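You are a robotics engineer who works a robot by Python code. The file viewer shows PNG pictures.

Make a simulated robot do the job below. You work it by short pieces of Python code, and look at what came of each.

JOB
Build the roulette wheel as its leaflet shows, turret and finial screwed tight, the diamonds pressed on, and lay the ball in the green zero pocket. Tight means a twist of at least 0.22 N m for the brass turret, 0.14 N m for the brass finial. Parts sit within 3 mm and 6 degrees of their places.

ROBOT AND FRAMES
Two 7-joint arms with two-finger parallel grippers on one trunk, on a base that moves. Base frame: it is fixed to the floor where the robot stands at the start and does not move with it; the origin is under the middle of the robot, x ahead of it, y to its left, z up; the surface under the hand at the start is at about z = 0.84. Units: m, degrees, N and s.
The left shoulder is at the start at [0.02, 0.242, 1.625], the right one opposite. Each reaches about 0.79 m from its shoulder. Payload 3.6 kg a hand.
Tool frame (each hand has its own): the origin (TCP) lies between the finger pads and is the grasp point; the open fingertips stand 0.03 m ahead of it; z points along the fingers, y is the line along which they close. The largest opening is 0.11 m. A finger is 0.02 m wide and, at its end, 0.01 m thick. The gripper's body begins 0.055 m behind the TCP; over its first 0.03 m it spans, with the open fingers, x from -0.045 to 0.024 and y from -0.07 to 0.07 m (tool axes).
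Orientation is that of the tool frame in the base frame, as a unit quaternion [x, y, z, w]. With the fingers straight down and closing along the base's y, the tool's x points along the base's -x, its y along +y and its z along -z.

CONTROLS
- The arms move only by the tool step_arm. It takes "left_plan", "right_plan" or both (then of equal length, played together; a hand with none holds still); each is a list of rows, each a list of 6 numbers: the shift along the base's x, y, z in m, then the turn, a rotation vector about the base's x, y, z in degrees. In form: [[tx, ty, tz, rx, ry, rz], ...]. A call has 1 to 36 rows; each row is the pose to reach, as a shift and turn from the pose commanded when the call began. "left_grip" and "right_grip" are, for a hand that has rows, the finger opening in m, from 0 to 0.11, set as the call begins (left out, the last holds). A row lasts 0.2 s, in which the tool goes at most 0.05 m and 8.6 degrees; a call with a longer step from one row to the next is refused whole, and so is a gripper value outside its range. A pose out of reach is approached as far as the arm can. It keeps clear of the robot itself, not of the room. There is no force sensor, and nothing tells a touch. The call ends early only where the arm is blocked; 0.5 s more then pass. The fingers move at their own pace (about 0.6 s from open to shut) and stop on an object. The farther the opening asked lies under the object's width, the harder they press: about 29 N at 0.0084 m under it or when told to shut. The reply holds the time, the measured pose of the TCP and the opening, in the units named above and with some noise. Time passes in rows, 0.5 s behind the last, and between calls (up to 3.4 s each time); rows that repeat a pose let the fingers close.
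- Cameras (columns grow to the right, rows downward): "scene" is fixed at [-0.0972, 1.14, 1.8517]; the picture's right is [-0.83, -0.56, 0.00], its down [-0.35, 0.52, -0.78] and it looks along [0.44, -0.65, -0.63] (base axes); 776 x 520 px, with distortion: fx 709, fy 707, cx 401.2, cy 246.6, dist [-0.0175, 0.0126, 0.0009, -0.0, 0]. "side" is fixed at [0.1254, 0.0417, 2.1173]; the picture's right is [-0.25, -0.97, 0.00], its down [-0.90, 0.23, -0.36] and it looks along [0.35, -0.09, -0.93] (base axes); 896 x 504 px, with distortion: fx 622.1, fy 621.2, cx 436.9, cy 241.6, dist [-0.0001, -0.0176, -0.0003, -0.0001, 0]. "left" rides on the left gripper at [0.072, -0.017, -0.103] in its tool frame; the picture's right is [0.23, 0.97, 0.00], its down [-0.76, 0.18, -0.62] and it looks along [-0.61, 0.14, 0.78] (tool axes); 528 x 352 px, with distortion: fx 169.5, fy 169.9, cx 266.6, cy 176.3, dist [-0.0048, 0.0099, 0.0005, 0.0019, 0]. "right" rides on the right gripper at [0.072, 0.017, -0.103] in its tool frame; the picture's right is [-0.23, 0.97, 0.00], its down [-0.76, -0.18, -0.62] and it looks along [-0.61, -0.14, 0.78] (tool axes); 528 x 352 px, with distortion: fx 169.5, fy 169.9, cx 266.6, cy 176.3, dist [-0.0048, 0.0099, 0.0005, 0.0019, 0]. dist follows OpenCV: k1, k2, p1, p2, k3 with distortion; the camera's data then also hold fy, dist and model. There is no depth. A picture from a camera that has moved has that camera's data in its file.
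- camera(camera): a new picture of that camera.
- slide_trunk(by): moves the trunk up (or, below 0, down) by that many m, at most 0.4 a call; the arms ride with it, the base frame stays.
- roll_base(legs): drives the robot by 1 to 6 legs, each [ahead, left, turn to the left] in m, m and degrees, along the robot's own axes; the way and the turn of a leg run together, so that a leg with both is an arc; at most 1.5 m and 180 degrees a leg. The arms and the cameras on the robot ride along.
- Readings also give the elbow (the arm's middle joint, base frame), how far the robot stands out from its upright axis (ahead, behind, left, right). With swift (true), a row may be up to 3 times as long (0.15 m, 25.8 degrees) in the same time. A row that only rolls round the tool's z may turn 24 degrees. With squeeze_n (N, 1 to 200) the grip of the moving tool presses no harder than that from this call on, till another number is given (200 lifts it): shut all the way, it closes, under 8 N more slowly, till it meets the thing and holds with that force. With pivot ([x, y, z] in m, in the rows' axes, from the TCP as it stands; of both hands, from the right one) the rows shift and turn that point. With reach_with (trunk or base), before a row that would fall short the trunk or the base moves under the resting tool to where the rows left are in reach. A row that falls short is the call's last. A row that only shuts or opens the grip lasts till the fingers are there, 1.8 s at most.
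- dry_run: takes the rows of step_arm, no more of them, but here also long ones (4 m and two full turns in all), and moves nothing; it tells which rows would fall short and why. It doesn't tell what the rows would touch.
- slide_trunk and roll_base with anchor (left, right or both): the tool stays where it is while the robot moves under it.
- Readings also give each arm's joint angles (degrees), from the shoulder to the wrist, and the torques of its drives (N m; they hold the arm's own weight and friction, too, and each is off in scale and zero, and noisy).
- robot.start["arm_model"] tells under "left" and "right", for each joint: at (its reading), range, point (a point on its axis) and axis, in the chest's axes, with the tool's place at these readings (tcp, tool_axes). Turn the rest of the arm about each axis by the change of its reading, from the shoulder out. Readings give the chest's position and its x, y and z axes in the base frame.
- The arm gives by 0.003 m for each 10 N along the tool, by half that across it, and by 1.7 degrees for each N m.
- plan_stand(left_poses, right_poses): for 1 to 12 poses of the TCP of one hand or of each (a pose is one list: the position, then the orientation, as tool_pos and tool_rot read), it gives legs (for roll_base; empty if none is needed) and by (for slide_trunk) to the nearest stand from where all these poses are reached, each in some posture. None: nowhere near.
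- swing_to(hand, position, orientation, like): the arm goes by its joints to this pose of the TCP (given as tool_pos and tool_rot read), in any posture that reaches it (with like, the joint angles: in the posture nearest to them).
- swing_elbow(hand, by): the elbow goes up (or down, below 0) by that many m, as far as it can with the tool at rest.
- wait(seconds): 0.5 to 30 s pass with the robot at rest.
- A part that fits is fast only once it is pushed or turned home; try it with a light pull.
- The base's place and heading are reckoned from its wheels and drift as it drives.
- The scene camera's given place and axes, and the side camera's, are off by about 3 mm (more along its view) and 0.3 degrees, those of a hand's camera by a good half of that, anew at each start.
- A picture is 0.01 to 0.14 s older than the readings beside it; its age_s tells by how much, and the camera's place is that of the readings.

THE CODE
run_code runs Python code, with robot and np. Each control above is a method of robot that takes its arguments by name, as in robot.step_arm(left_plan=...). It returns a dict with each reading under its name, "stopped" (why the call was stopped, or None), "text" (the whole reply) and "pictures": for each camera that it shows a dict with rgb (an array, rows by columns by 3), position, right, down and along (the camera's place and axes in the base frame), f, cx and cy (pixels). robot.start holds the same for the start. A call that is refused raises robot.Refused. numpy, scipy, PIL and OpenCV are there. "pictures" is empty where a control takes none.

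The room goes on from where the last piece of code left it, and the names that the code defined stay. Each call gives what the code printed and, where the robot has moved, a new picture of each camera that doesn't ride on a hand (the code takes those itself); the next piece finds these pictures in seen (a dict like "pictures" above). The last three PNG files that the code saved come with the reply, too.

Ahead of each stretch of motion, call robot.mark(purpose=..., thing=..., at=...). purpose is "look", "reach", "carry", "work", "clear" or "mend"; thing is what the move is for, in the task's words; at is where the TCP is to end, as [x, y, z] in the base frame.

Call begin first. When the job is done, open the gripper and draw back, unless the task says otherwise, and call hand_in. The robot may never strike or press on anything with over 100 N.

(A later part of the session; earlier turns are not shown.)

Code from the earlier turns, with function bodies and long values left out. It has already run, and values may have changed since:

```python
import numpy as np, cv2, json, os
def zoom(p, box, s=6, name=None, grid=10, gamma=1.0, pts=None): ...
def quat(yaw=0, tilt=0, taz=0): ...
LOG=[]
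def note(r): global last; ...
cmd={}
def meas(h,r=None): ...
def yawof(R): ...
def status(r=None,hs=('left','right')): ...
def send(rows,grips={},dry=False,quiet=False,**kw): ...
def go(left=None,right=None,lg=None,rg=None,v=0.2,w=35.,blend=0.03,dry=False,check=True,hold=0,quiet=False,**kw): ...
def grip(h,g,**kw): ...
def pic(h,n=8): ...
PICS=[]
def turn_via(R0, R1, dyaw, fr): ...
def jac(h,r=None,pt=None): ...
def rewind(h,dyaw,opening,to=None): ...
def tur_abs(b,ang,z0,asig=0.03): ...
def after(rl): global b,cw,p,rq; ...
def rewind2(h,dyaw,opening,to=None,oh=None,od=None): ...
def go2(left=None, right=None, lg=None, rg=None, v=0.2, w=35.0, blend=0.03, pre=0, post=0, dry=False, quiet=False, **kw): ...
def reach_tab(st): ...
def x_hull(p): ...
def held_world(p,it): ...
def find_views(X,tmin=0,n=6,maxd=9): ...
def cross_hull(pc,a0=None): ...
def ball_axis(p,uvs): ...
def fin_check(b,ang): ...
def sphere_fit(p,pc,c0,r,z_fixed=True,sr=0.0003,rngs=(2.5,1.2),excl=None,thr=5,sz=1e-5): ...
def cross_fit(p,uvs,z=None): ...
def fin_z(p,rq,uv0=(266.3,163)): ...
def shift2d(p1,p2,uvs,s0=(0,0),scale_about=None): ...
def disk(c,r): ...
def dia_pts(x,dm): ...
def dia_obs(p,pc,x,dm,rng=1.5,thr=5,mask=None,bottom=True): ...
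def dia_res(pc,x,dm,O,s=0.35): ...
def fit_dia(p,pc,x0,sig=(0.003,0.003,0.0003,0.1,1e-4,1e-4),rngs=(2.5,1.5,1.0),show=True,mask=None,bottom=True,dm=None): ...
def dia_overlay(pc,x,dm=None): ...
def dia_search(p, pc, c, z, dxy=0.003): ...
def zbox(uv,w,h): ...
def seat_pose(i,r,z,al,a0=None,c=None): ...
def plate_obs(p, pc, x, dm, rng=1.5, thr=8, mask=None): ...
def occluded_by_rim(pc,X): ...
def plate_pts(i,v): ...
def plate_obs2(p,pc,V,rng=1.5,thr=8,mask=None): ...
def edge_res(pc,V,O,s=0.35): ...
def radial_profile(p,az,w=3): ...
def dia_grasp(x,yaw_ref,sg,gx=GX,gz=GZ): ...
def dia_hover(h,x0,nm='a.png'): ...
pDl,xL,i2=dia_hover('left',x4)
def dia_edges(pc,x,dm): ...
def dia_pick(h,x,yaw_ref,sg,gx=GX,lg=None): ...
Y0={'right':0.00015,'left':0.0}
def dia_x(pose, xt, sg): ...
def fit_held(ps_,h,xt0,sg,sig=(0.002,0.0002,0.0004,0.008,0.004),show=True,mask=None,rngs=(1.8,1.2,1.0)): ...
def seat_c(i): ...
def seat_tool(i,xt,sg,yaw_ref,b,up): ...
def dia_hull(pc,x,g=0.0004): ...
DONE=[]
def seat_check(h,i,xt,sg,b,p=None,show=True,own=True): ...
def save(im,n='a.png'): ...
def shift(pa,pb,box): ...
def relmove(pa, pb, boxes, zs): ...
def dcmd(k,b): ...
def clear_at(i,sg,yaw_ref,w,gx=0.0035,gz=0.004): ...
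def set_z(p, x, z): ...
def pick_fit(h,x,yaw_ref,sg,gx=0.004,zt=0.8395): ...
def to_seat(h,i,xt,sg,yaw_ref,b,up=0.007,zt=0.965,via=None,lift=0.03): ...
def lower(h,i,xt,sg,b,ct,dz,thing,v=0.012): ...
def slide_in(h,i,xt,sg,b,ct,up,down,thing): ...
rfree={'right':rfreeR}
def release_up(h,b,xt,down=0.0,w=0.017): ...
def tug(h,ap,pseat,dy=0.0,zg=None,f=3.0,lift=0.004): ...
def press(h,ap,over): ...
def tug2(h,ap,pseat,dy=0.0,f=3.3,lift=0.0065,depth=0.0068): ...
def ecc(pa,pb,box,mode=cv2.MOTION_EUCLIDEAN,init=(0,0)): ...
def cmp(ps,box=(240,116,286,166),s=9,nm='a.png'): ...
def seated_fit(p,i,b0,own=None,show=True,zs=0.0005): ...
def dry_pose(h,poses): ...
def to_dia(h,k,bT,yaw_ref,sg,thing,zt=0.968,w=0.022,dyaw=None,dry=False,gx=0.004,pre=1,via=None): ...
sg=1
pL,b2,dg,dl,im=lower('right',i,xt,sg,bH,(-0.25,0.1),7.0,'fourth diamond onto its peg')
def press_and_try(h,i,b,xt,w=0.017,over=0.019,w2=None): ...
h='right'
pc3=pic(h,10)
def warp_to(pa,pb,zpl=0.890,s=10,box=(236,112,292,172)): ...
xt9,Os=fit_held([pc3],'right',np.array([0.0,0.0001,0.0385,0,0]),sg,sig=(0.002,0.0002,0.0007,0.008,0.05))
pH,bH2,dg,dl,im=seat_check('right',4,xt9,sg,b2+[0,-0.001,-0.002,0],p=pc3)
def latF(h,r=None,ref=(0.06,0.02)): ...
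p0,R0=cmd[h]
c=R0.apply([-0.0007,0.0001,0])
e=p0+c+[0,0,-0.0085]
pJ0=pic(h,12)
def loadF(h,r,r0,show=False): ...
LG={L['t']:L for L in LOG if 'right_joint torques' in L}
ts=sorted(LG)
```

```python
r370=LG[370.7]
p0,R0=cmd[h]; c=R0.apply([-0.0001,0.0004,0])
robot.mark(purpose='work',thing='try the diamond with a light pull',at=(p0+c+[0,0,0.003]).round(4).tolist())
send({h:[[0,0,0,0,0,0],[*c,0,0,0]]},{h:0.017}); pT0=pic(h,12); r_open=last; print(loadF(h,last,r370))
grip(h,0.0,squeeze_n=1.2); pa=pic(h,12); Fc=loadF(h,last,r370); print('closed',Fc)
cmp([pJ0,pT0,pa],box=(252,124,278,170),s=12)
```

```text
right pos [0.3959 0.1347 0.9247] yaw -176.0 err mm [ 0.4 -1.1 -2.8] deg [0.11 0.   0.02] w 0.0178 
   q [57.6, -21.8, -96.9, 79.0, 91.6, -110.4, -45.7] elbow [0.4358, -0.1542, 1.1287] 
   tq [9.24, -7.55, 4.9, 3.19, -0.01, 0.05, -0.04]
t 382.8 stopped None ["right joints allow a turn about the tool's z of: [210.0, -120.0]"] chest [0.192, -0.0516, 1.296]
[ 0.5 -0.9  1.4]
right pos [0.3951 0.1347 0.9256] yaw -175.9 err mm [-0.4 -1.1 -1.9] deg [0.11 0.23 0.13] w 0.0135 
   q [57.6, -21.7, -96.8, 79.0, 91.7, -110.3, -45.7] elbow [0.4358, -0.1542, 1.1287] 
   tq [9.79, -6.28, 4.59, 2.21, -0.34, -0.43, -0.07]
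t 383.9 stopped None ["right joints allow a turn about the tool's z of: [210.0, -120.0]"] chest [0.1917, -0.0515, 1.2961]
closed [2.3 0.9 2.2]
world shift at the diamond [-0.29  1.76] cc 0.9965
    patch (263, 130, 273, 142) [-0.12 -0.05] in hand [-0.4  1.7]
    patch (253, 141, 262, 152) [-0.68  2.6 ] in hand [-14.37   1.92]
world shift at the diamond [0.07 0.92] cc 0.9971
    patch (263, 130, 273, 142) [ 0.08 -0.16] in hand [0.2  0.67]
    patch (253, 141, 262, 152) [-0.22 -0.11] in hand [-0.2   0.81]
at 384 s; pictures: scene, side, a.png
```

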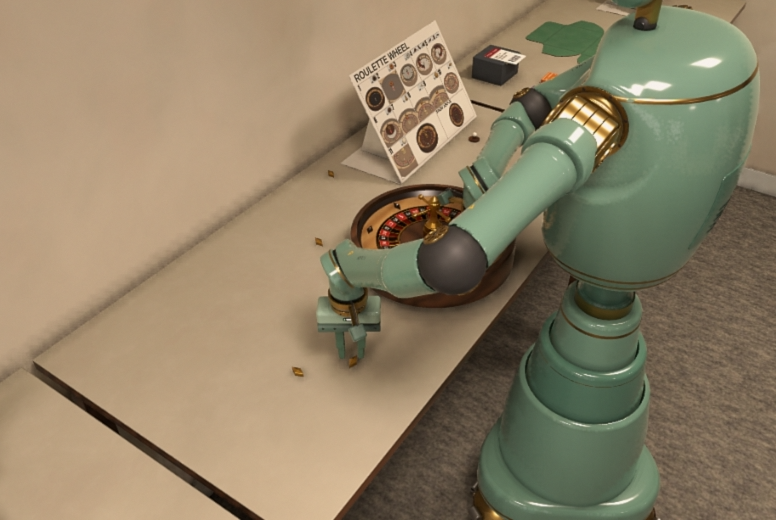

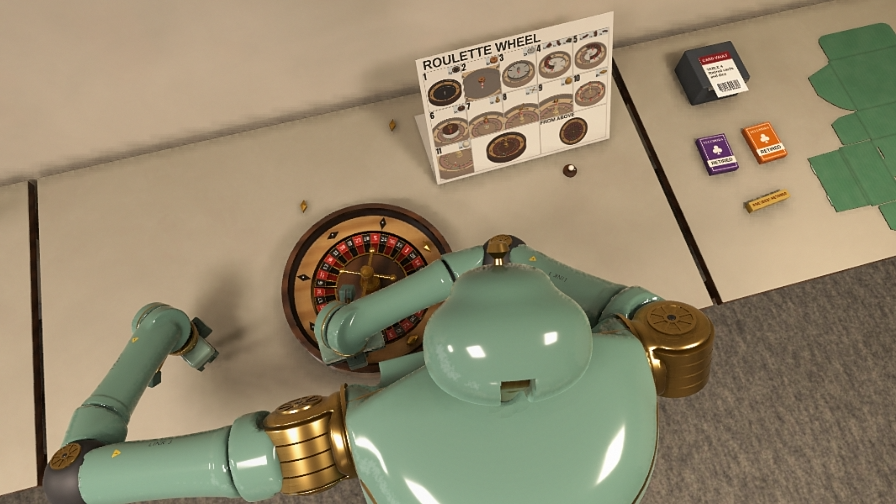

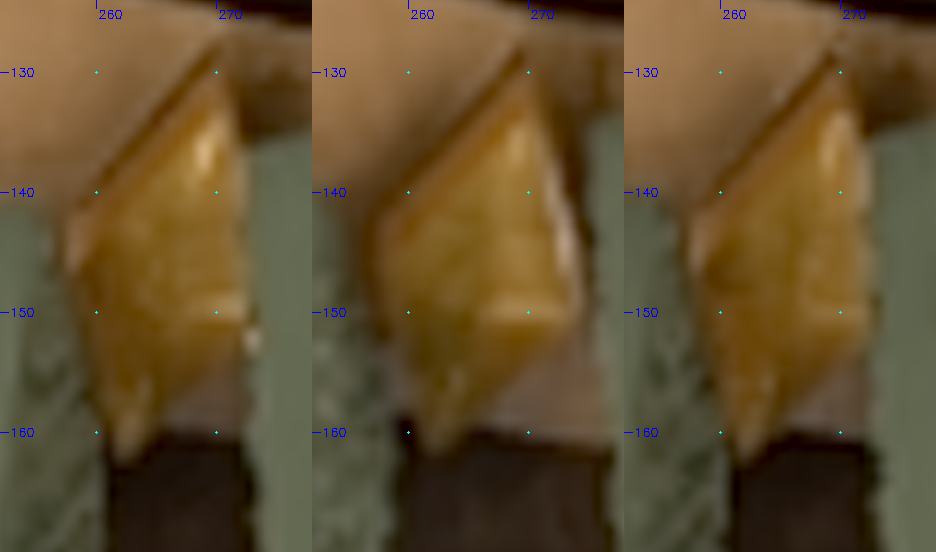

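```python
p0,R0=cmd[h]; c=R0.apply([-0.0002,-0.0004,0])
send({h:[[*c[:2],0.001,0,0,0],[*c[:2],0.0025,0,0,0],[*c[:2],0.004,0,0,0]]}); pb=pic(h,12); print('lifted',loadF(h,last,r370))
cmp([pa,pb],box=(252,124,278,170),s=12)
```

```text
right pos [0.3958 0.1344 0.9302] yaw -176.0 err mm [ 0.5 -1.8 -1.3] deg [-0.    0.11  0.02] w 0.0135 
   q [58.2, -21.7, -96.7, 79.6, 92.4, -110.9, -44.9] elbow [0.4375, -0.1517, 1.1311] 
   tq [9.79, -7.69, 4.86, 3.18, 0.27, -0.08, -0.02]
t 384.8 stopped None ["right joints allow a turn about the tool's z of: [210.0, -120.0]"] chest [0.1922, -0.0514, 1.2961]
lifted [-0.5  1.  -0.4]
world shift at the diamond [-0.23 -1.27] cc 0.9971
    patch (263, 130, 273, 142) [0.4  0.55] in hand [ 0.05 -0.67]
    patch (253, 141, 262, 152) [0.22 1.12] in hand [ 0.1  -0.19]
at 385 s; pictures: scene, side, a.png
```

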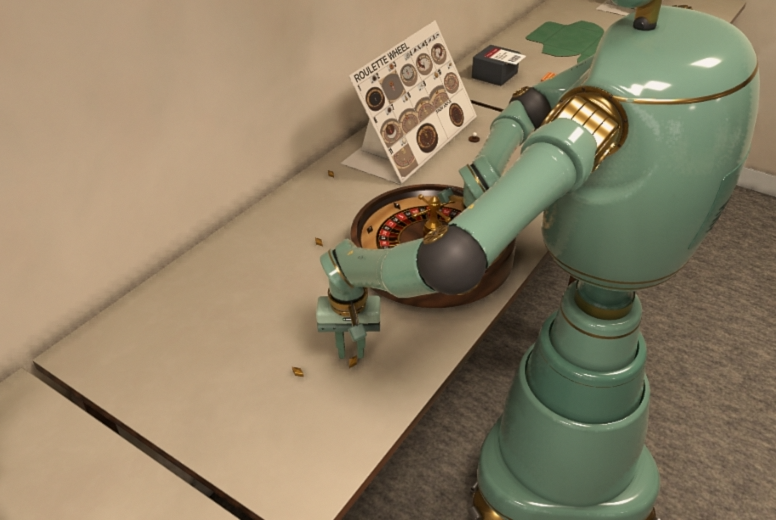

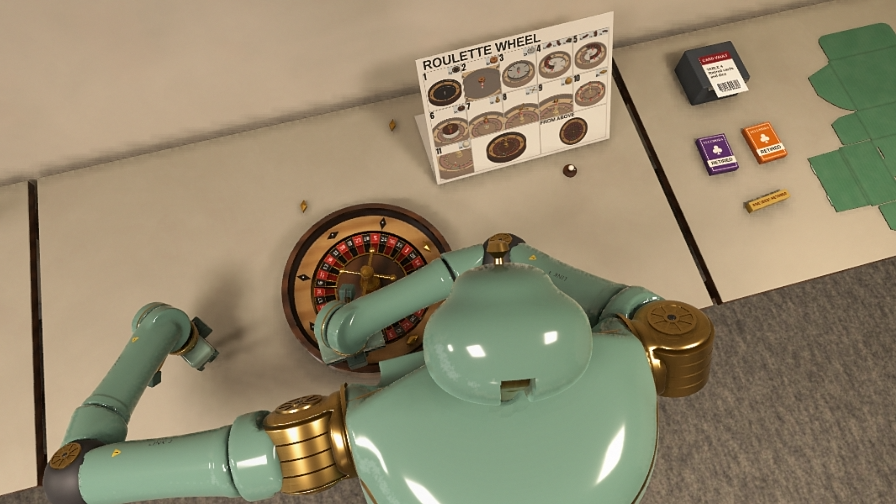

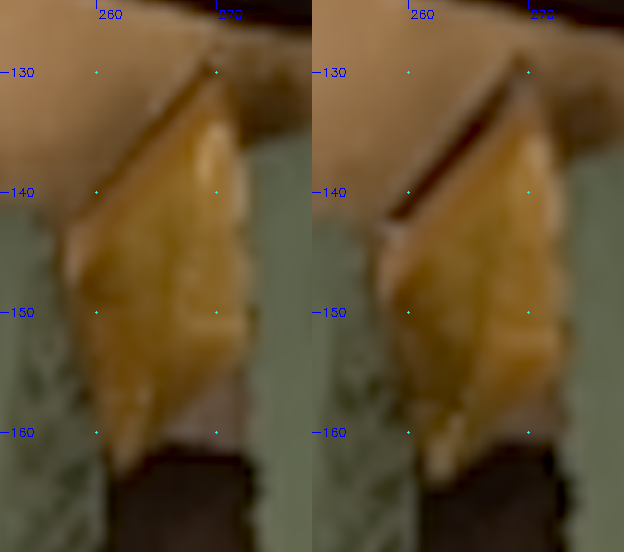

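```python
p0,R0=cmd[h]; c=R0.apply([0,0.0011,0])
robot.mark(purpose='mend',thing='set the fourth diamond back on its seat',at=(p0+c-[0,0,0.0035]).round(4).tolist())
send({h:[[0,0,-0.002,0,0,0],[0,0,-0.0035,0,0,0],[*c[:2],-0.0035,0,0,0]]}); pa=pic(h,12); print('low',loadF(h,last,r370))
robot.mark(purpose='work',thing='try the diamond with a light pull',at=(p0+c).round(4).tolist())
send({h:[[0,0,0.0015,0,0,0],[0,0,0.0035,0,0,0]]}); pb2=pic(h,12); print('lifted',loadF(h,last,r370))
cmp([pa,pb2],box=(252,124,278,170),s=12)
```

```text
right pos [0.396  0.1346 0.9267] yaw -175.9 err mm [ 0.6 -0.5 -1.3] deg [0.11 0.12 0.13] w 0.0135 
   q [57.8, -21.5, -96.9, 79.4, 91.7, -110.4, -45.5] elbow [0.4379, -0.1516, 1.1294] 
   tq [9.08, -6.81, 3.81, 3.25, 0.24, -0.23, -0.01]
t 385.7 stopped None ["right joints allow a turn about the tool's z of: [210.0, -120.0]"] chest [0.192, -0.0512, 1.2961]
low [-0.3  1.9  1.9]
right pos [0.3961 0.1337 0.9282] yaw -176.0 err mm [ 0.7 -1.4 -3.3] deg [0.11 0.12 0.02] w 0.0135 
   q [58.1, -21.7, -96.8, 79.6, 92.2, -110.7, -45.0] elbow [0.4359, -0.1532, 1.129] 
   tq [9.65, -8.13, 4.49, 3.38, 0.38, -0.08, -0.04]
t 386.4 stopped None ["right joints allow a turn about the tool's z of: [210.0, -120.0]"] chest [0.1922, -0.0514, 1.296]
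lifted [-1.   1.5 -0.5]
world shift at the diamond [ 0.04 -1.25] cc 0.9977
    patch (263, 130, 273, 142) [-0.2   0.77] in hand [-0.18 -0.5 ]
    patch (253, 141, 262, 152) [-0.24  0.43] in hand [-0.13 -0.83]
at 386 s; pictures: scene, side, a.png
```

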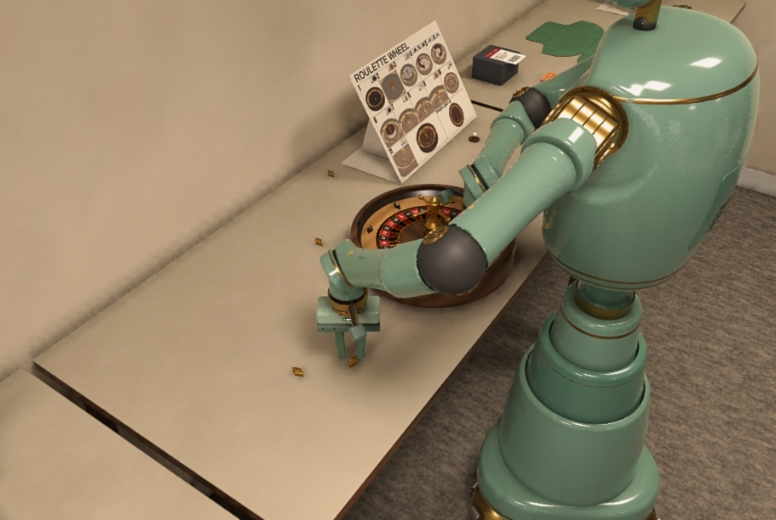

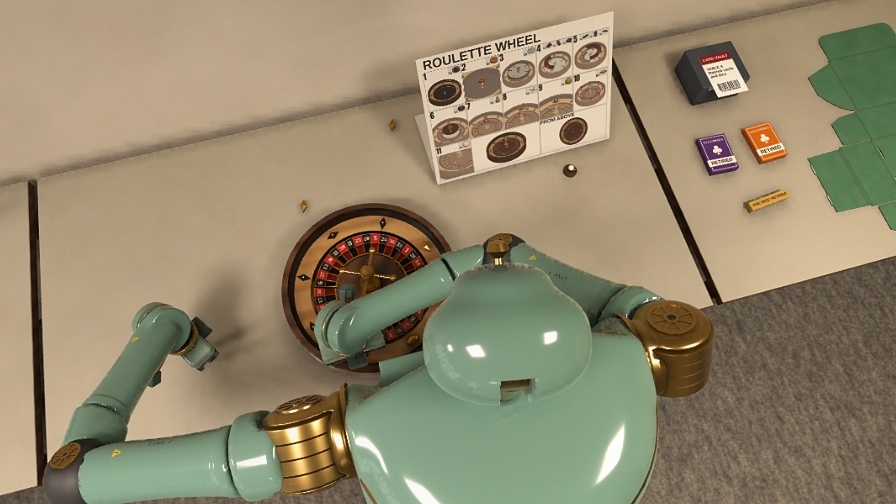

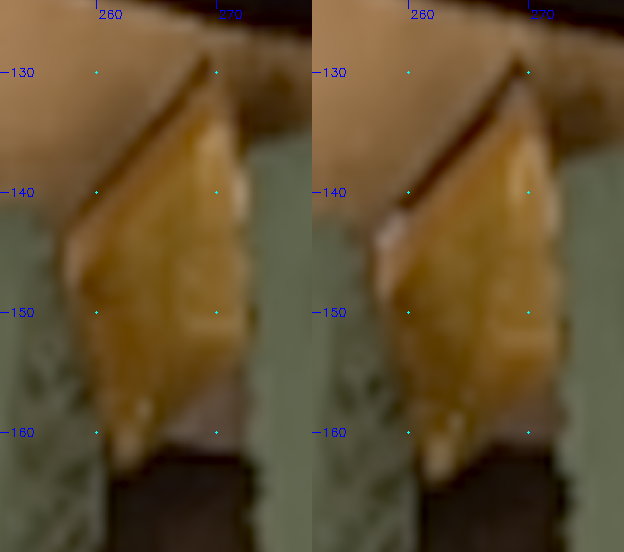

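```python
cmpboxes=[(258,124,272,136)]
cmp([PICS[169],PICS[170],PICS[171]],box=(252,118,278,146),s=14,nm='b.png')
cmpboxes=[(263,130,273,142),(253,141,262,152),(259,156,268,167)]
def press_hard(h,b,xt,w=0.017,over=0.019):
    mseat=meas(h)[0].copy(); Rs=cmd[h][1]
    ap,pseat=release_up(h,b,xt,w=w); rf=last; pA=pic(h,10)
    press(h,ap,over); blocked=bool(last['stopped']); print('top at',meas(h)[0].round(4),'blocked',blocked)
    return dict(mseat=mseat,Rs=Rs,ap=ap,pseat=pseat,rf=rf,pA=pA,blocked=blocked)
def regrip(h,S,w=0.018,depth=0.007,dxy=(0,0)):
    if not S['blocked']: go(**{h:[(S['ap'],S['Rs'])]},v=0.05,quiet=True)
    Rs=S['Rs']; g=(S['mseat'] if S['blocked'] else S['pseat']).copy()+Rs.apply([*dxy,0]); p0,R0=cmd[h]; g[2]=p0[2]-depth
    robot.mark(purpose='work',thing='try the diamond with a light pull',at=(g+[0,0,0.0035]).round(4).tolist())
    go2(**{h:[(np.r_[g[:2],p0[2]],Rs),(g,Rs)],h[0]+'g':w},v=0.03,pre=1,blend=0.001); S['p0']=pic(h,12); print('open',loadF(h,last,S['rf']))
def try_pull(h,S,ct=(0,0),lift=0.0035):
    p0,R0=cmd[h]; c=R0.apply([ct[0]/1000,ct[1]/1000,0])
    if np.linalg.norm(c)>0: send({h:[[*c,0,0,0]]*3},{h:0.0},squeeze_n=1.2,quiet=True)
    else: grip(h,0.0,squeeze_n=1.2,quiet=True)
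    S['pa']=pic(h,12); F=loadF(h,last,S['rf']); print('closed',F,last[h+'_gripper_width'])
    c=R0.apply([-np.clip(F[0]*0.00012,-0.0004,0.0004),-np.clip(F[1]*0.0002,-0.0007,0.0007),0])
    send({h:[[*c[:2],lift*0.25,0,0,0],[*c[:2],lift*0.6,0,0,0],[*c[:2],lift,0,0,0]]}); S['pb']=pic(h,12); print('lifted',loadF(h,last,S['rf']))
p0,R0=cmd[h]; c=R0.apply([0,-0.0007,0])
robot.mark(purpose='mend',thing='set the fourth diamond back on its seat',at=(p0+c-[0,0,0.0033]).round(4).tolist())
send({h:[[*c[:2],-0.0015,0,0,0],[*c[:2],-0.0033,0,0,0]]}); print(loadF(h,last,r370))
bq=np.array([0.0045,-0.003,-0.0017,0])
S4=press_hard(h,bq,np.array([0.0,0.0,0.035]),w=0.0175)
regrip(h,S4)
cmp([pL,S4['p0']],box=(246,124,284,170),s=12)
```

```text
world shift at the diamond [-0.03 -0.81] cc 0.9966
    patch (258, 124, 272, 136) [ 0.18 -0.39] in hand [ 0.08 -1.04]
world shift at the diamond [-3.51 -1.76] cc 0.9918
    patch (258, 124, 272, 136) [ 2.61 -1.07] in hand [-0.5  -3.57]
right pos [0.396  0.1351 0.9263] yaw -175.9 err mm [ 0.7 -0.7 -1.9] deg [-0.    0.11  0.13] w 0.0135 
   q [57.8, -21.8, -96.9, 79.1, 91.8, -110.4, -45.5] elbow [0.4366, -0.1507, 1.1283] 
   tq [9.56, -7.62, 4.23, 3.37, 0.2, 0.06, -0.03]
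t 387.2 stopped None ["right joints allow a turn about the tool's z of: [210.0, -120.0]"] chest [0.1921, -0.0516, 1.2961]
[-0.4 -0.1  1.7]
right pos [0.3948 0.1349 0.9321] yaw -176.0 err mm [-0.5 -0.9 16.9] deg [ 0.35 -0.22  0.02] w 0.0003 
   q [58.7, -22.2, -96.8, 79.6, 92.6, -111.0, -44.6] elbow [0.4349, -0.1507, 1.1327] 
   tq [7.77, -7.84, 3.46, 2.83, 0.38, 0.47, -0.07]
t 391.2 stopped stopped in row 7 (right hand): the arm was blocked; the commanded pose is now the measured one ["right joints allow a turn about the tool's z of: [210.0, -120.0]", 'stopped in row 7 (right hand): the arm was blocked; the commanded pose is now the measured one'] chest [0.1923, -0.055, 1.2967]
!!! SHORT
re-synced
force [-1.7  2.7 -6.4]
top at [0.3948 0.1349 0.9321] blocked True
right pos [0.3974 0.1382 0.9242] yaw -176.0 err mm [ 1.4  3.1 -0.9] deg [-0.    0.11  0.02] w 0.0183 
   q [57.7, -22.2, -97.1, 78.0, 91.6, -109.9, -46.2] elbow [0.4345, -0.1519, 1.1307] 
   tq [8.61, -7.2, 3.99, 3.16, 0.31, 0.12, -0.03]
t 392.6 stopped None ["right joints allow a turn about the tool's z of: [220.0, -120.0]"] chest [0.1915, -0.0525, 1.2971]
open [-0.8 -0.7  3.1]
world shift at the diamond [1.84 0.78] cc 0.9970
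    patch (263, 130, 273, 142) [ 1.21 -0.31] in hand [3.17 0.39]
    patch (253, 141, 262, 152) [-0.48  1.42] in hand [1.25 2.22]
    patch (259, 156, 268, 167) [ 3.61 -2.42] in hand [ 5.17 -1.41]
at 393 s; pictures: scene, side, b.png, a.png
```

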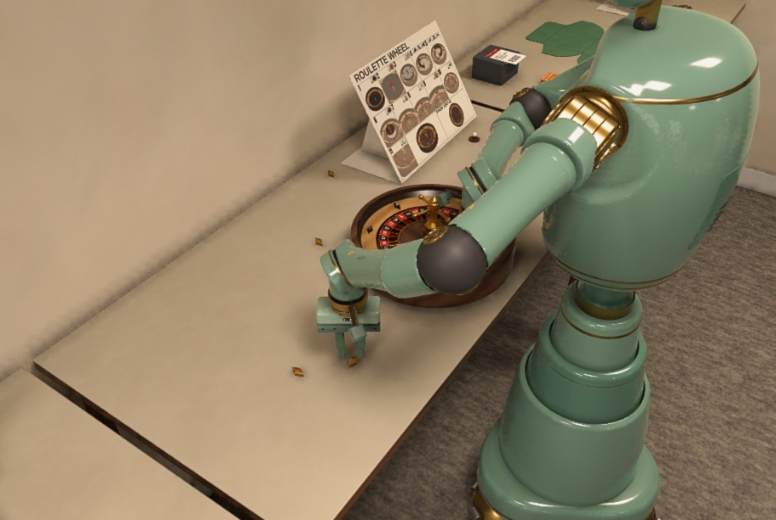

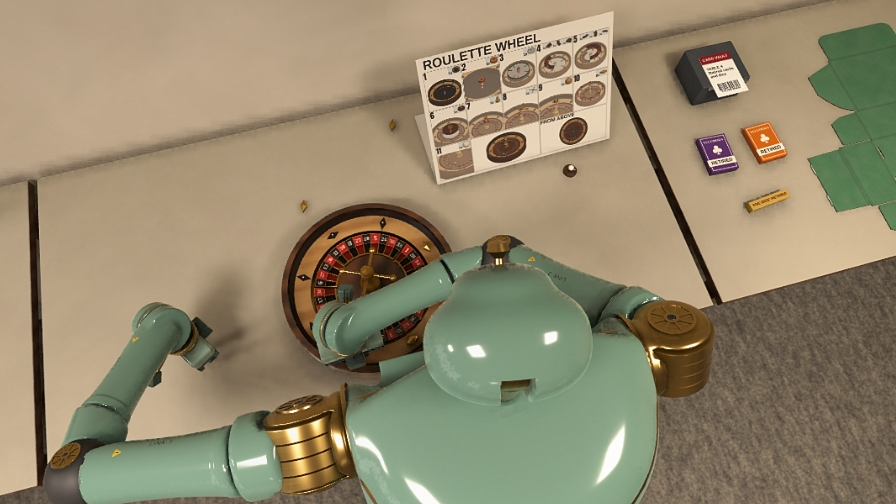

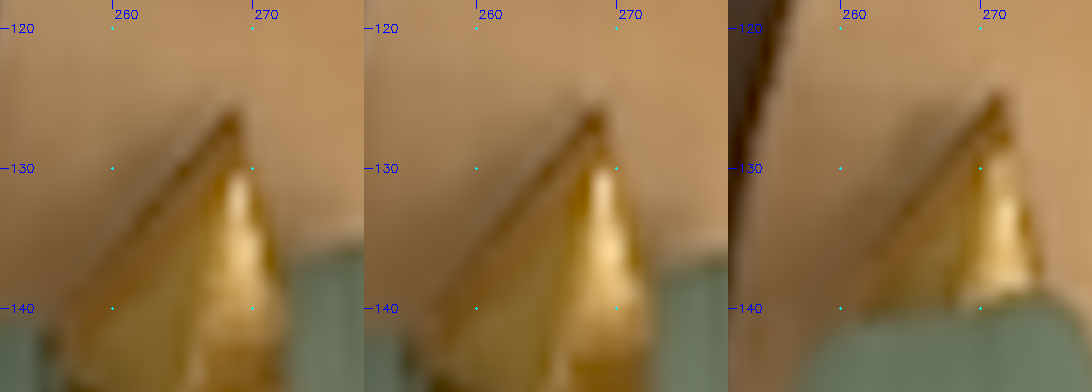

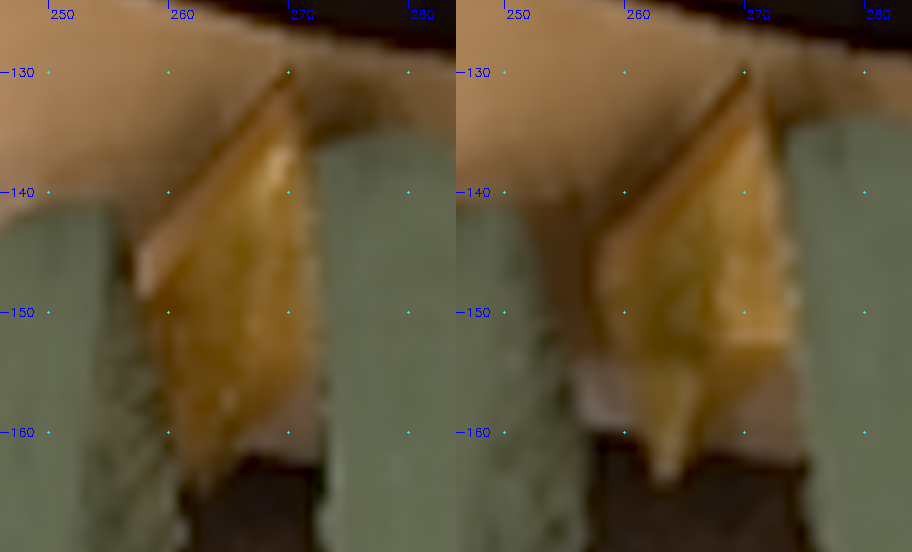

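```python
p0,R0=cmd[h]; c=R0.apply([-0.0003,0.0022,0])
send({h:[[*c[:2],0.0005,0,0,0]]}); S4['p0']=pic(h,12); print(loadF(h,last,S4['rf']))
print('diamond in hand vs held',shift(pL,S4['p0'],(263,130,273,142)))
save(np.hstack([zoom(pp,(246,122,286,172),11,grid=10,gamma=0.65) for pp in (pL,S4['p0'])]),'a.png')
```

```text
right pos [0.3962 0.1348 0.9242] yaw -176.0 err mm [ 0.3  1.9 -1.4] deg [-0.    0.11  0.02] w 0.0183 
   q [57.8, -21.7, -97.1, 78.8, 91.6, -110.0, -45.9] elbow [0.4355, -0.1499, 1.1283] 
   tq [9.89, -8.12, 4.54, 2.77, 0.12, -0.04, -0.04]
t 393.1 stopped None ["right joints allow a turn about the tool's z of: [220.0, -120.0]"] chest [0.1916, -0.0526, 1.297]
[ 0.1 -0.4  0.6]
diamond in hand vs held [-0.35  0.99]
at 393 s; pictures: scene, side, a.png
```

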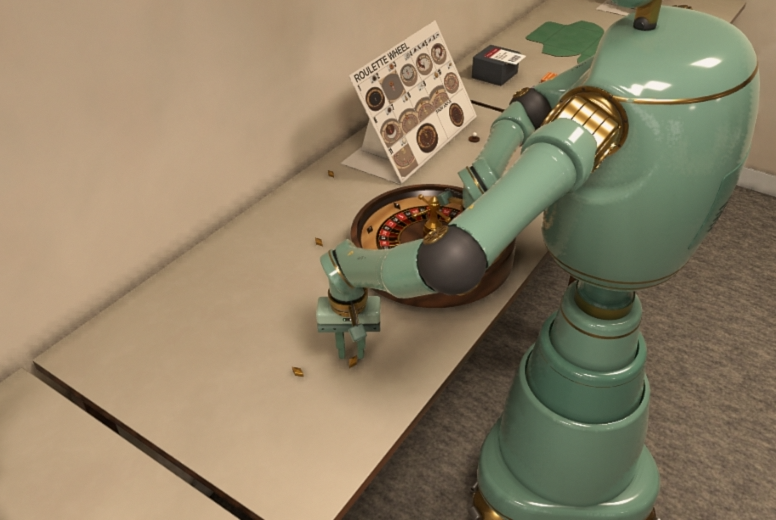

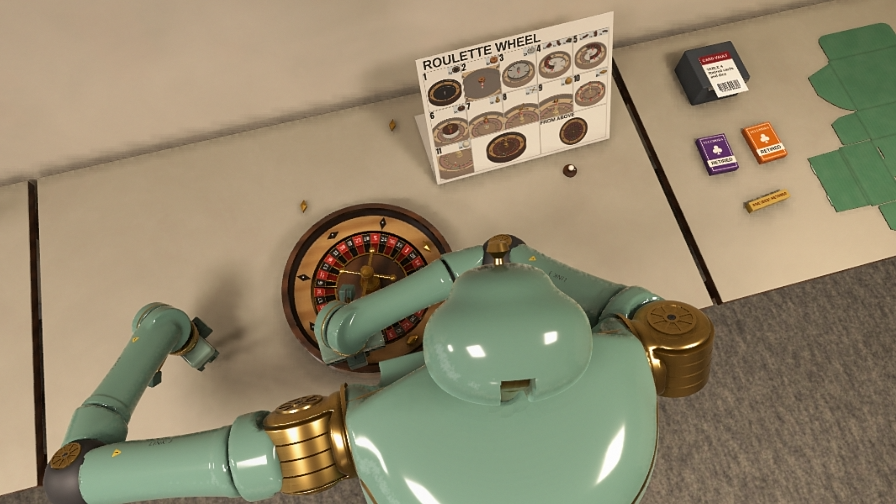

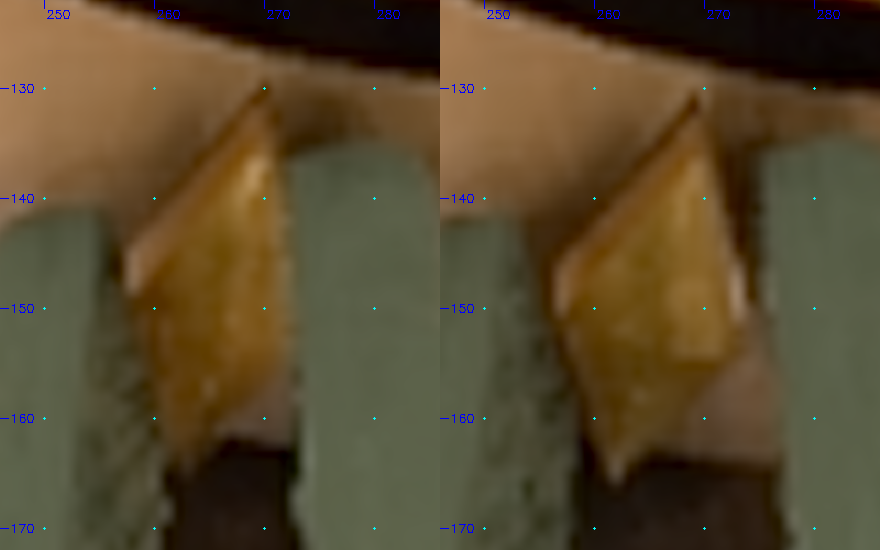

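```python
try_pull(h,S4,ct=(0,-0.5))
cmp([S4['p0'],S4['pa'],S4['pb']],box=(250,124,280,172),s=12)
```

```text
closed [-1.5  0.1  2.1] 0.0132
right pos [0.3965 0.1363 0.9286] yaw -176.0 err mm [ 0.5  2.9 -0.5] deg [-0.12  0.23  0.02] w 0.0133 
   q [58.2, -21.9, -96.9, 78.9, 92.4, -110.5, -45.5] elbow [0.4356, -0.1508, 1.1295] 
   tq [10.66, -9.1, 5.74, 3.68, 0.0, 0.1, -0.01]
t 395.5 stopped None ["right joints allow a turn about the tool's z of: [210.0, -120.0]"] chest [0.1916, -0.0523, 1.297]
lifted [ 0.4 -1.8 -3. ]
world shift at the diamond [1.04 0.09] cc 0.9987
    patch (263, 130, 273, 142) [ 0.02 -0.43] in hand [ 1.11 -0.47]
    patch (253, 141, 262, 152) [ 0.67 -1.36] in hand [ 1.66 -1.16]
    patch (259, 156, 268, 167) [-0.56 -2.68] in hand [ 0.44 -1.95]
world shift at the diamond [ 0.96 -1.83] cc 0.9966
    patch (263, 130, 273, 142) [ 0.13 -0.47] in hand [ 0.97 -2.15]
    patch (253, 141, 262, 152) -
    patch (259, 156, 268, 167) [-0.   -0.74] in hand [ 0.97 -2.75]
at 396 s; pictures: scene, side, a.png
```

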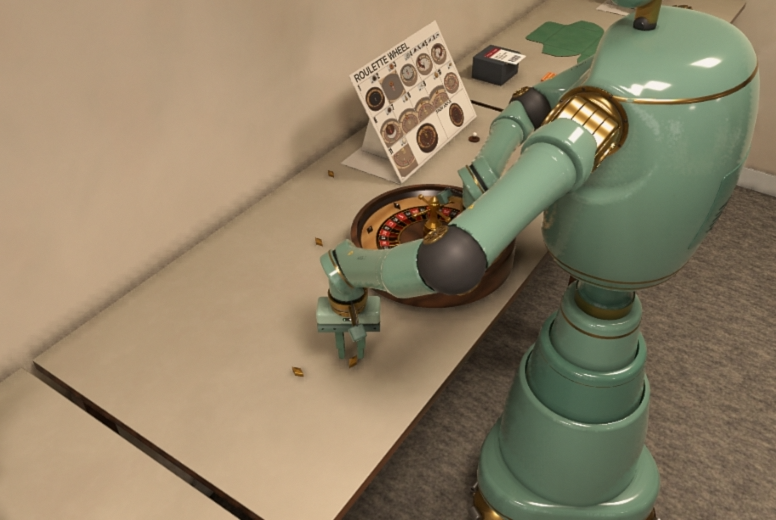

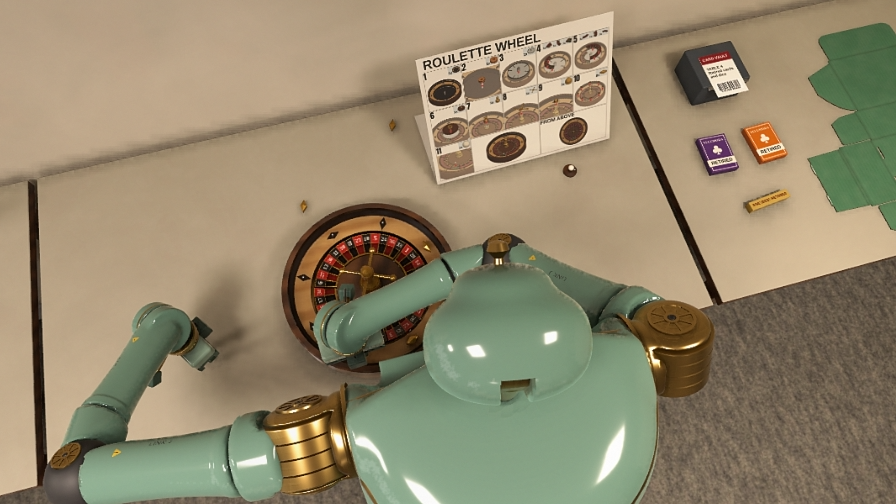

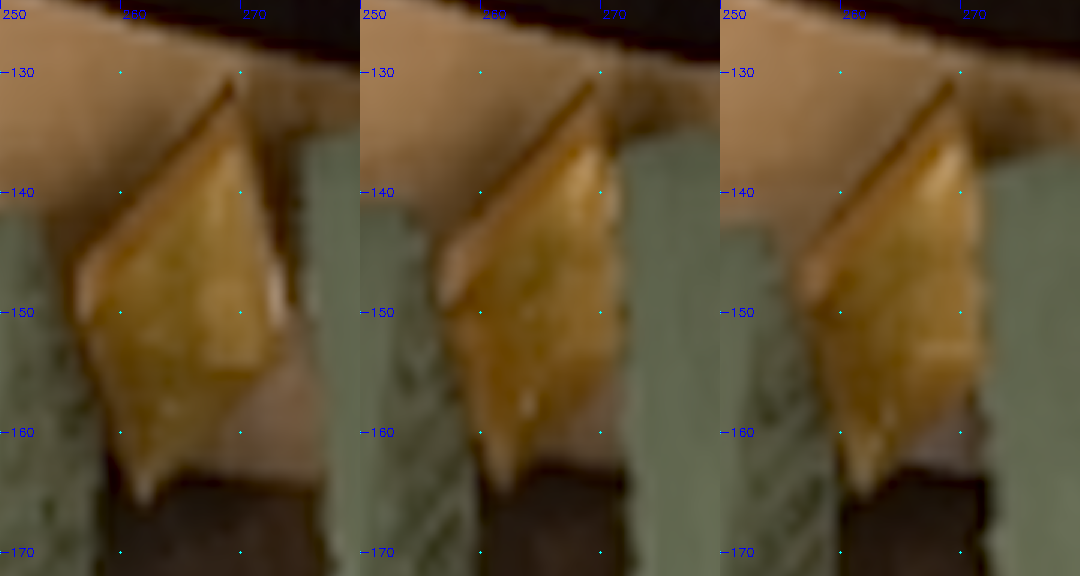

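```python
DONE.append(4)
p0,R0=cmd['right']; Re=quat(90); dy=-((yawof(R0)-90)%360)
end=np.array([0.42,-0.29,1.02])
W_=[(p0+[0,0,0.016],R0),(np.r_[p0[0],p0[1]-0.005,0.972],R0),(np.array([0.405,0.02,0.985]),turn_via(R0,Re,dy,0.25)),(np.array([0.42,-0.14,1.005]),turn_via(R0,Re,dy,0.7)),(end,Re)]
robot.mark(purpose='clear',thing='draw the right hand back from the wheel',at=end.tolist())
go2(right=W_,rg=0.021,v=0.2,w=45,blend=0.02,pre=1,squeeze_n=200)
status(hs=['left'])
xL0=xL.copy(); xL0[2]=0.8395
pD,xL2,im=dia_hover('left',xL0); save(im,'a.png'); print(Y0)
```

```text
NOT MOVED: right hand would fall short: row 13, 14, 15 (row 13: joint 4 at its end (1 is at the shoulder); short by 0.029 m and 5.0 degrees; the last pose is in reach with the trunk moved by 0.05 m; with reach_with the robot looks for a place from which the rows are in reach)
Traceback (most recent call last):
  File "code248", line 6, in <module>
    go2(right=W_,rg=0.021,v=0.2,w=45,blend=0.02,pre=1,squeeze_n=200)
    ~~~^^^^^^^^^^^^^^^^^^^^^^^^^^^^^^^^^^^^^^^^^^^^^^^^^^^^^^^^^^^^^
  File "code138", line 9, in go2
    if 'every row is in reach' not in r['text']: print('NOT MOVED:',r['text']); raise RuntimeError('dry')
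                                                                                ^^^^^^^^^^^^^^^^^^^^^^^^^
RuntimeError: dry
at 396 s; pictures: scene, side
```

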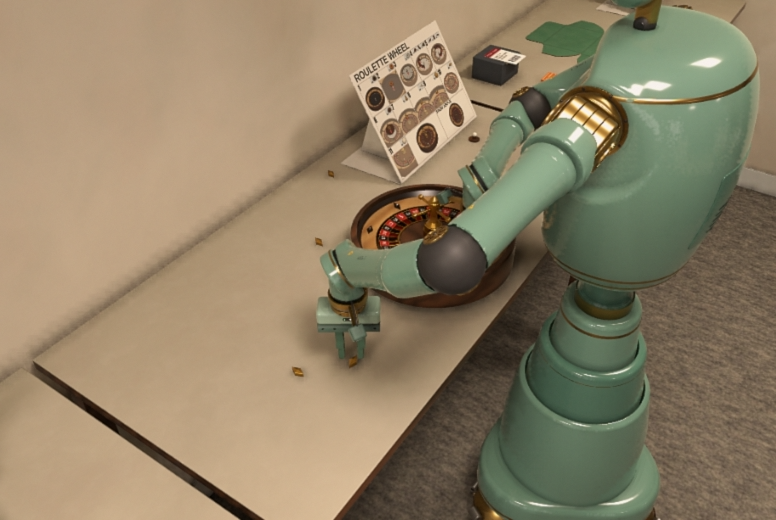

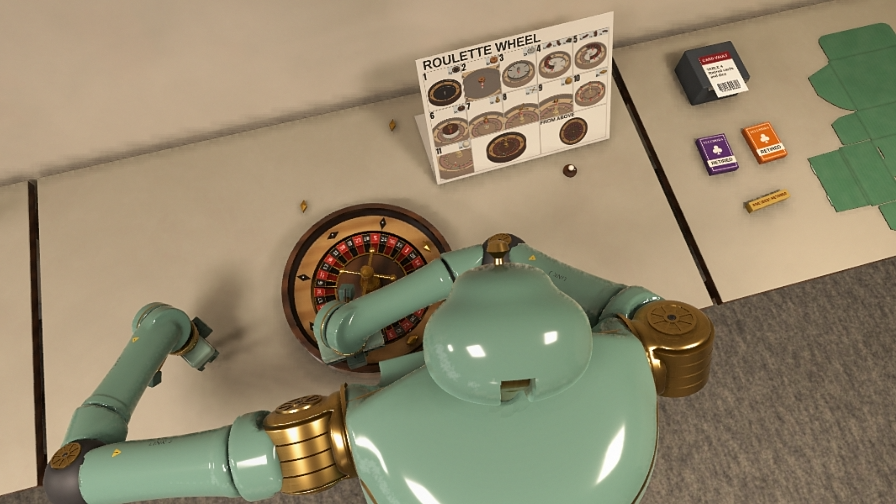

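```python
end=np.array([0.475,-0.27,0.98])
W_=[(p0+[0,0,0.016],R0),(np.r_[p0[0],p0[1]-0.005,0.972],R0),(np.array([0.408,0.02,0.978]),turn_via(R0,Re,dy,0.25)),(np.array([0.445,-0.14,0.98]),turn_via(R0,Re,dy,0.7)),(end,Re)]
robot.mark(purpose='clear',thing='draw the right hand back from the wheel',at=end.tolist())
go2(right=W_,rg=0.021,v=0.2,w=45,blend=0.02,pre=1,squeeze_n=200)
status(hs=['left'])
xL0=xL.copy(); xL0[2]=0.8395
pD,xL2,im=dia_hover('left',xL0); save(im,'a.png'); print(Y0,DONE)
```

```text
right pos [ 0.4764 -0.2684  0.9781] yaw 90.0 err mm [ 1.4  1.6 -1.9] deg [ 0.08 -0.08 -0.  ] w 0.021 
   q [70.8, 57.0, -93.0, 133.0, 95.7, -99.1, 18.4] elbow [0.3885, -0.5392, 1.2196] 
   tq [10.42, 0.71, 4.12, 1.99, 0.11, -0.04, 0.0]
t 399.3 stopped None ["right joints allow a turn about the tool's z of: [150.0, -190.0]"] chest [0.1916, -0.0527, 1.2968]
left pos [0.4854 0.436  0.8878] yaw -55.0 err mm [ 1.5  0.6 -3.4] deg [-0.26 -0.25 -0.24] w 0.024 
   q [25.7, 82.3, -57.4, 100.8, 92.5, -66.7, -16.2] elbow [0.2521, 0.4926, 1.243] 
   tq [5.7, 10.64, 5.81, 0.81, -0.05, 0.02, 0.16]
t 399.3 stopped None ["right joints allow a turn about the tool's z of: [150.0, -190.0]"] chest [0.1916, -0.0527, 1.2968]
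dia [0.4791 0.437  0.8419] ang 97.0 tilt [ 0. -0.] sd [0.23 0.2  0.63] [0.5 0.  0. ] rms 0.90 70
{'right': 0.00015, 'left': 0.0} [6, 7, 5, 4]
at 399 s; pictures: scene, side, a.png
```

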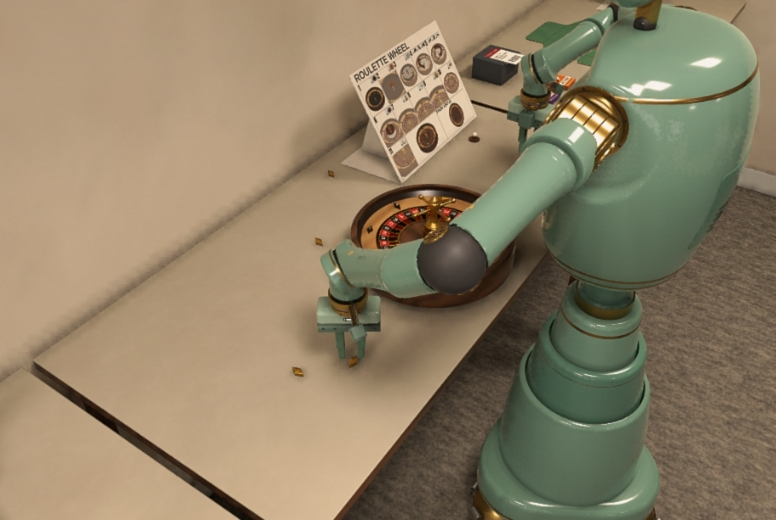

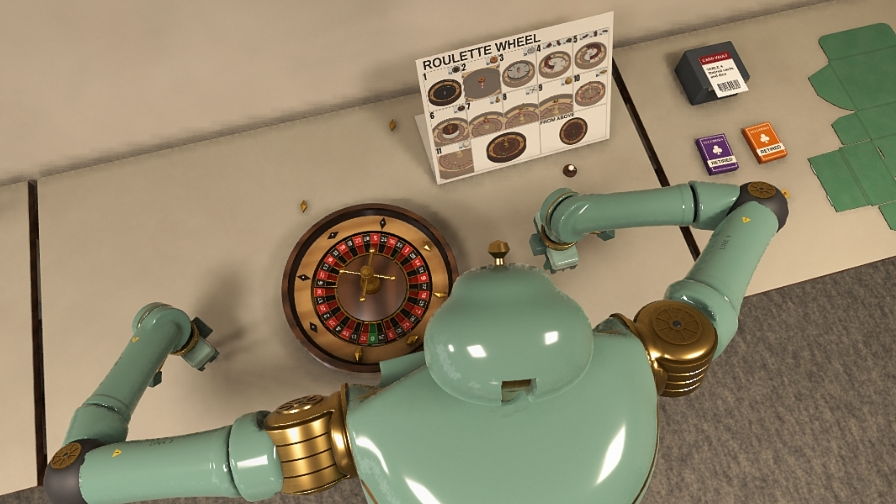

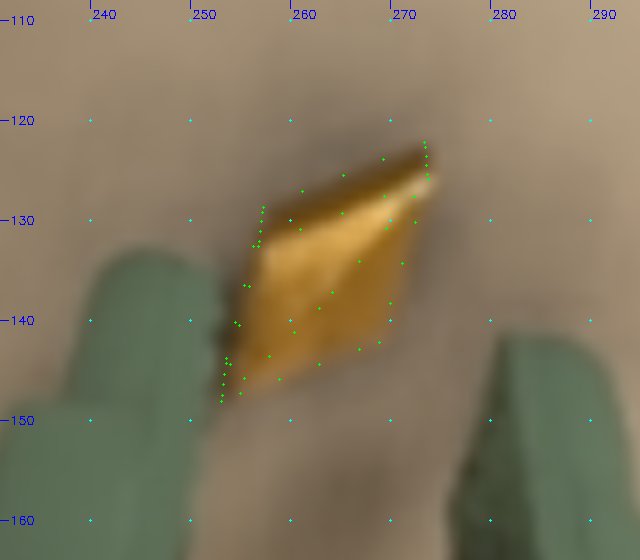

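```python
h='left'; sg=1
xL3=set_z(pD,xL2,0.8422)
off=np.array([0.0012,0.0,-0.0028]); cmd[h]=(cmd[h][0]+off,cmd[h][1]); xL3[:3]+=off
robot.mark(purpose='reach',thing='fifth diamond',at=dia_grasp(xL3,-55,sg,0.004)[0].round(4).tolist())
pP,xt,im=pick_fit(h,xL3,-55,sg,gx=0.004,zt=0.8393)
save(im,'a.png'); print(xt)
i=3; bS=np.array([0.0045,-0.0016,0.0,0.0])
W_,tg,Rt=to_seat(h,i,xt,sg,-131,bS,up=0.0065)
print([w[0].round(3) for w in W_],yawof(Rt))
r=go(left=W_,v=0.16,blend=0.02,dry=True)
```

```text
left pos [0.4822 0.4353 0.8725] yaw -56.7 err mm [-0.2  1.5 -0.5] deg [-0.31 -0.09 -0.25] w 0.0128 
   q [24.7, 80.7, -58.0, 99.3, 90.9, -65.1, -18.3] elbow [0.2515, 0.4942, 1.2292] 
   tq [5.78, 11.64, 5.73, 0.79, 0.03, 0.0, 0.17]
t 401.3 stopped None ["left joints allow a turn about the tool's z of: [150.0, -190.0]"] chest [0.1916, -0.0527, 1.2968]
dia [0.4808 0.4363 0.8392] ang 97.5 tilt [ 0.1 -0.2] sd [0.28 0.27 0.62] [0.7 0.6 0.5] rms 0.80 46
in tool [3.020e+00 3.000e-02 3.385e+01] turn vs flush 0.5 by table z 33.00
held [ 3.27 -0.1  33.35] [ 0.08 -0.01] sd [0.23 0.13 0.37] rms 0.69 [48]
[ 3.26704932e-03 -9.97399659e-05  3.33544253e-02  1.42640879e-03
 -2.17853939e-04]
[array([0.482, 0.434, 0.903]), array([0.475, 0.298, 0.965]), array([0.47 , 0.21 , 0.967]), array([0.47 , 0.21 , 0.944]), array([0.47 , 0.21 , 0.932])] -130.91493048932028
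dry: 15 every row is in reach
at 401 s; pictures: scene, side, a.png
```

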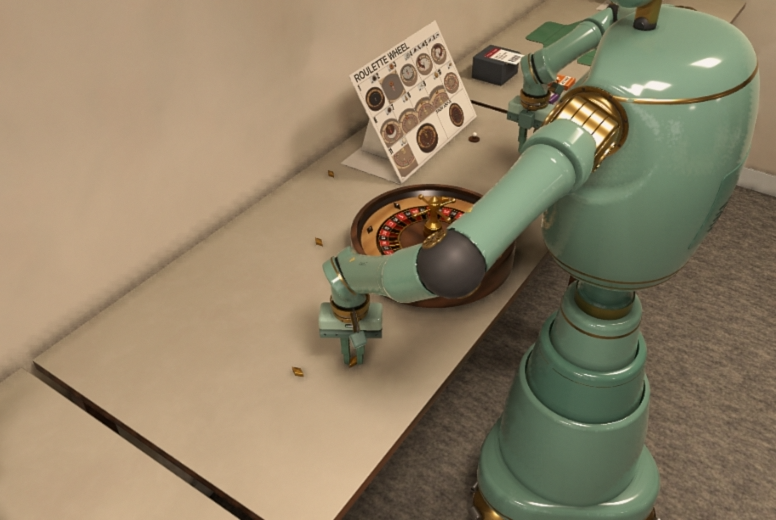

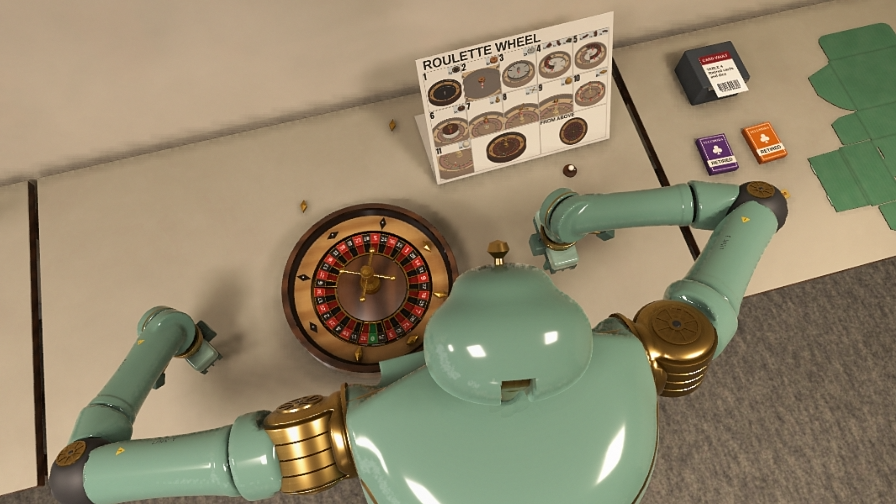

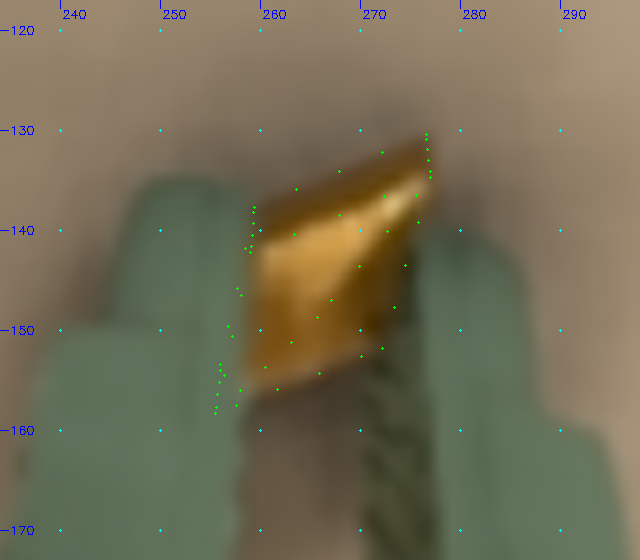

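```python
robot.mark(purpose='carry',thing='fifth diamond to its peg',at=(tg-[0,0,0.0065]).round(4).tolist())
go(left=W_,v=0.16,blend=0.02)
rfree[h]=last
pH,bH,dg,dl,im=seat_check(h,i,xt,sg,bS)
xtb,Os=fit_held([pH],h,xt,sg)
save(im,'a.png'); save(zoom(pH,(0,0,528,352),2,grid=None,gamma=0.7),'b.png')
```

```text
left pos [0.4683 0.2105 0.9331] yaw -131.1 err mm [-1.8  0.7  1.5] deg [-0.46  0.17 -0.16] w 0.0128 
   q [34.0, 61.8, -60.3, 129.3, 87.7, -104.3, -37.1] elbow [0.3095, 0.4527, 1.156] 
   tq [6.6, 4.98, 5.02, 2.83, -0.15, 0.04, 0.17]
t 404.8 stopped None ["left joints allow a turn about the tool's z of: [130.0, -210.0]"] chest [0.1916, -0.0529, 1.2968]
b [ 1.12 -2.    0.22 -9.07] rotor -176.9 tilt [-0.34 -0.05] 
  diamond-seat global [-2.15 -0.03  6.71] local [-2.12 -0.14] n 16 sd [0.37 0.09] | tool axes: global [-1.43 -1.61] local [-1.49 -1.51] yaw -0.5
held [ 3.7  -0.18 33.46] [-0.1  -0.05] sd [0.23 0.14 0.37] rms 0.65 [48]
at 405 s; pictures: scene, side, a.png, b.png
```

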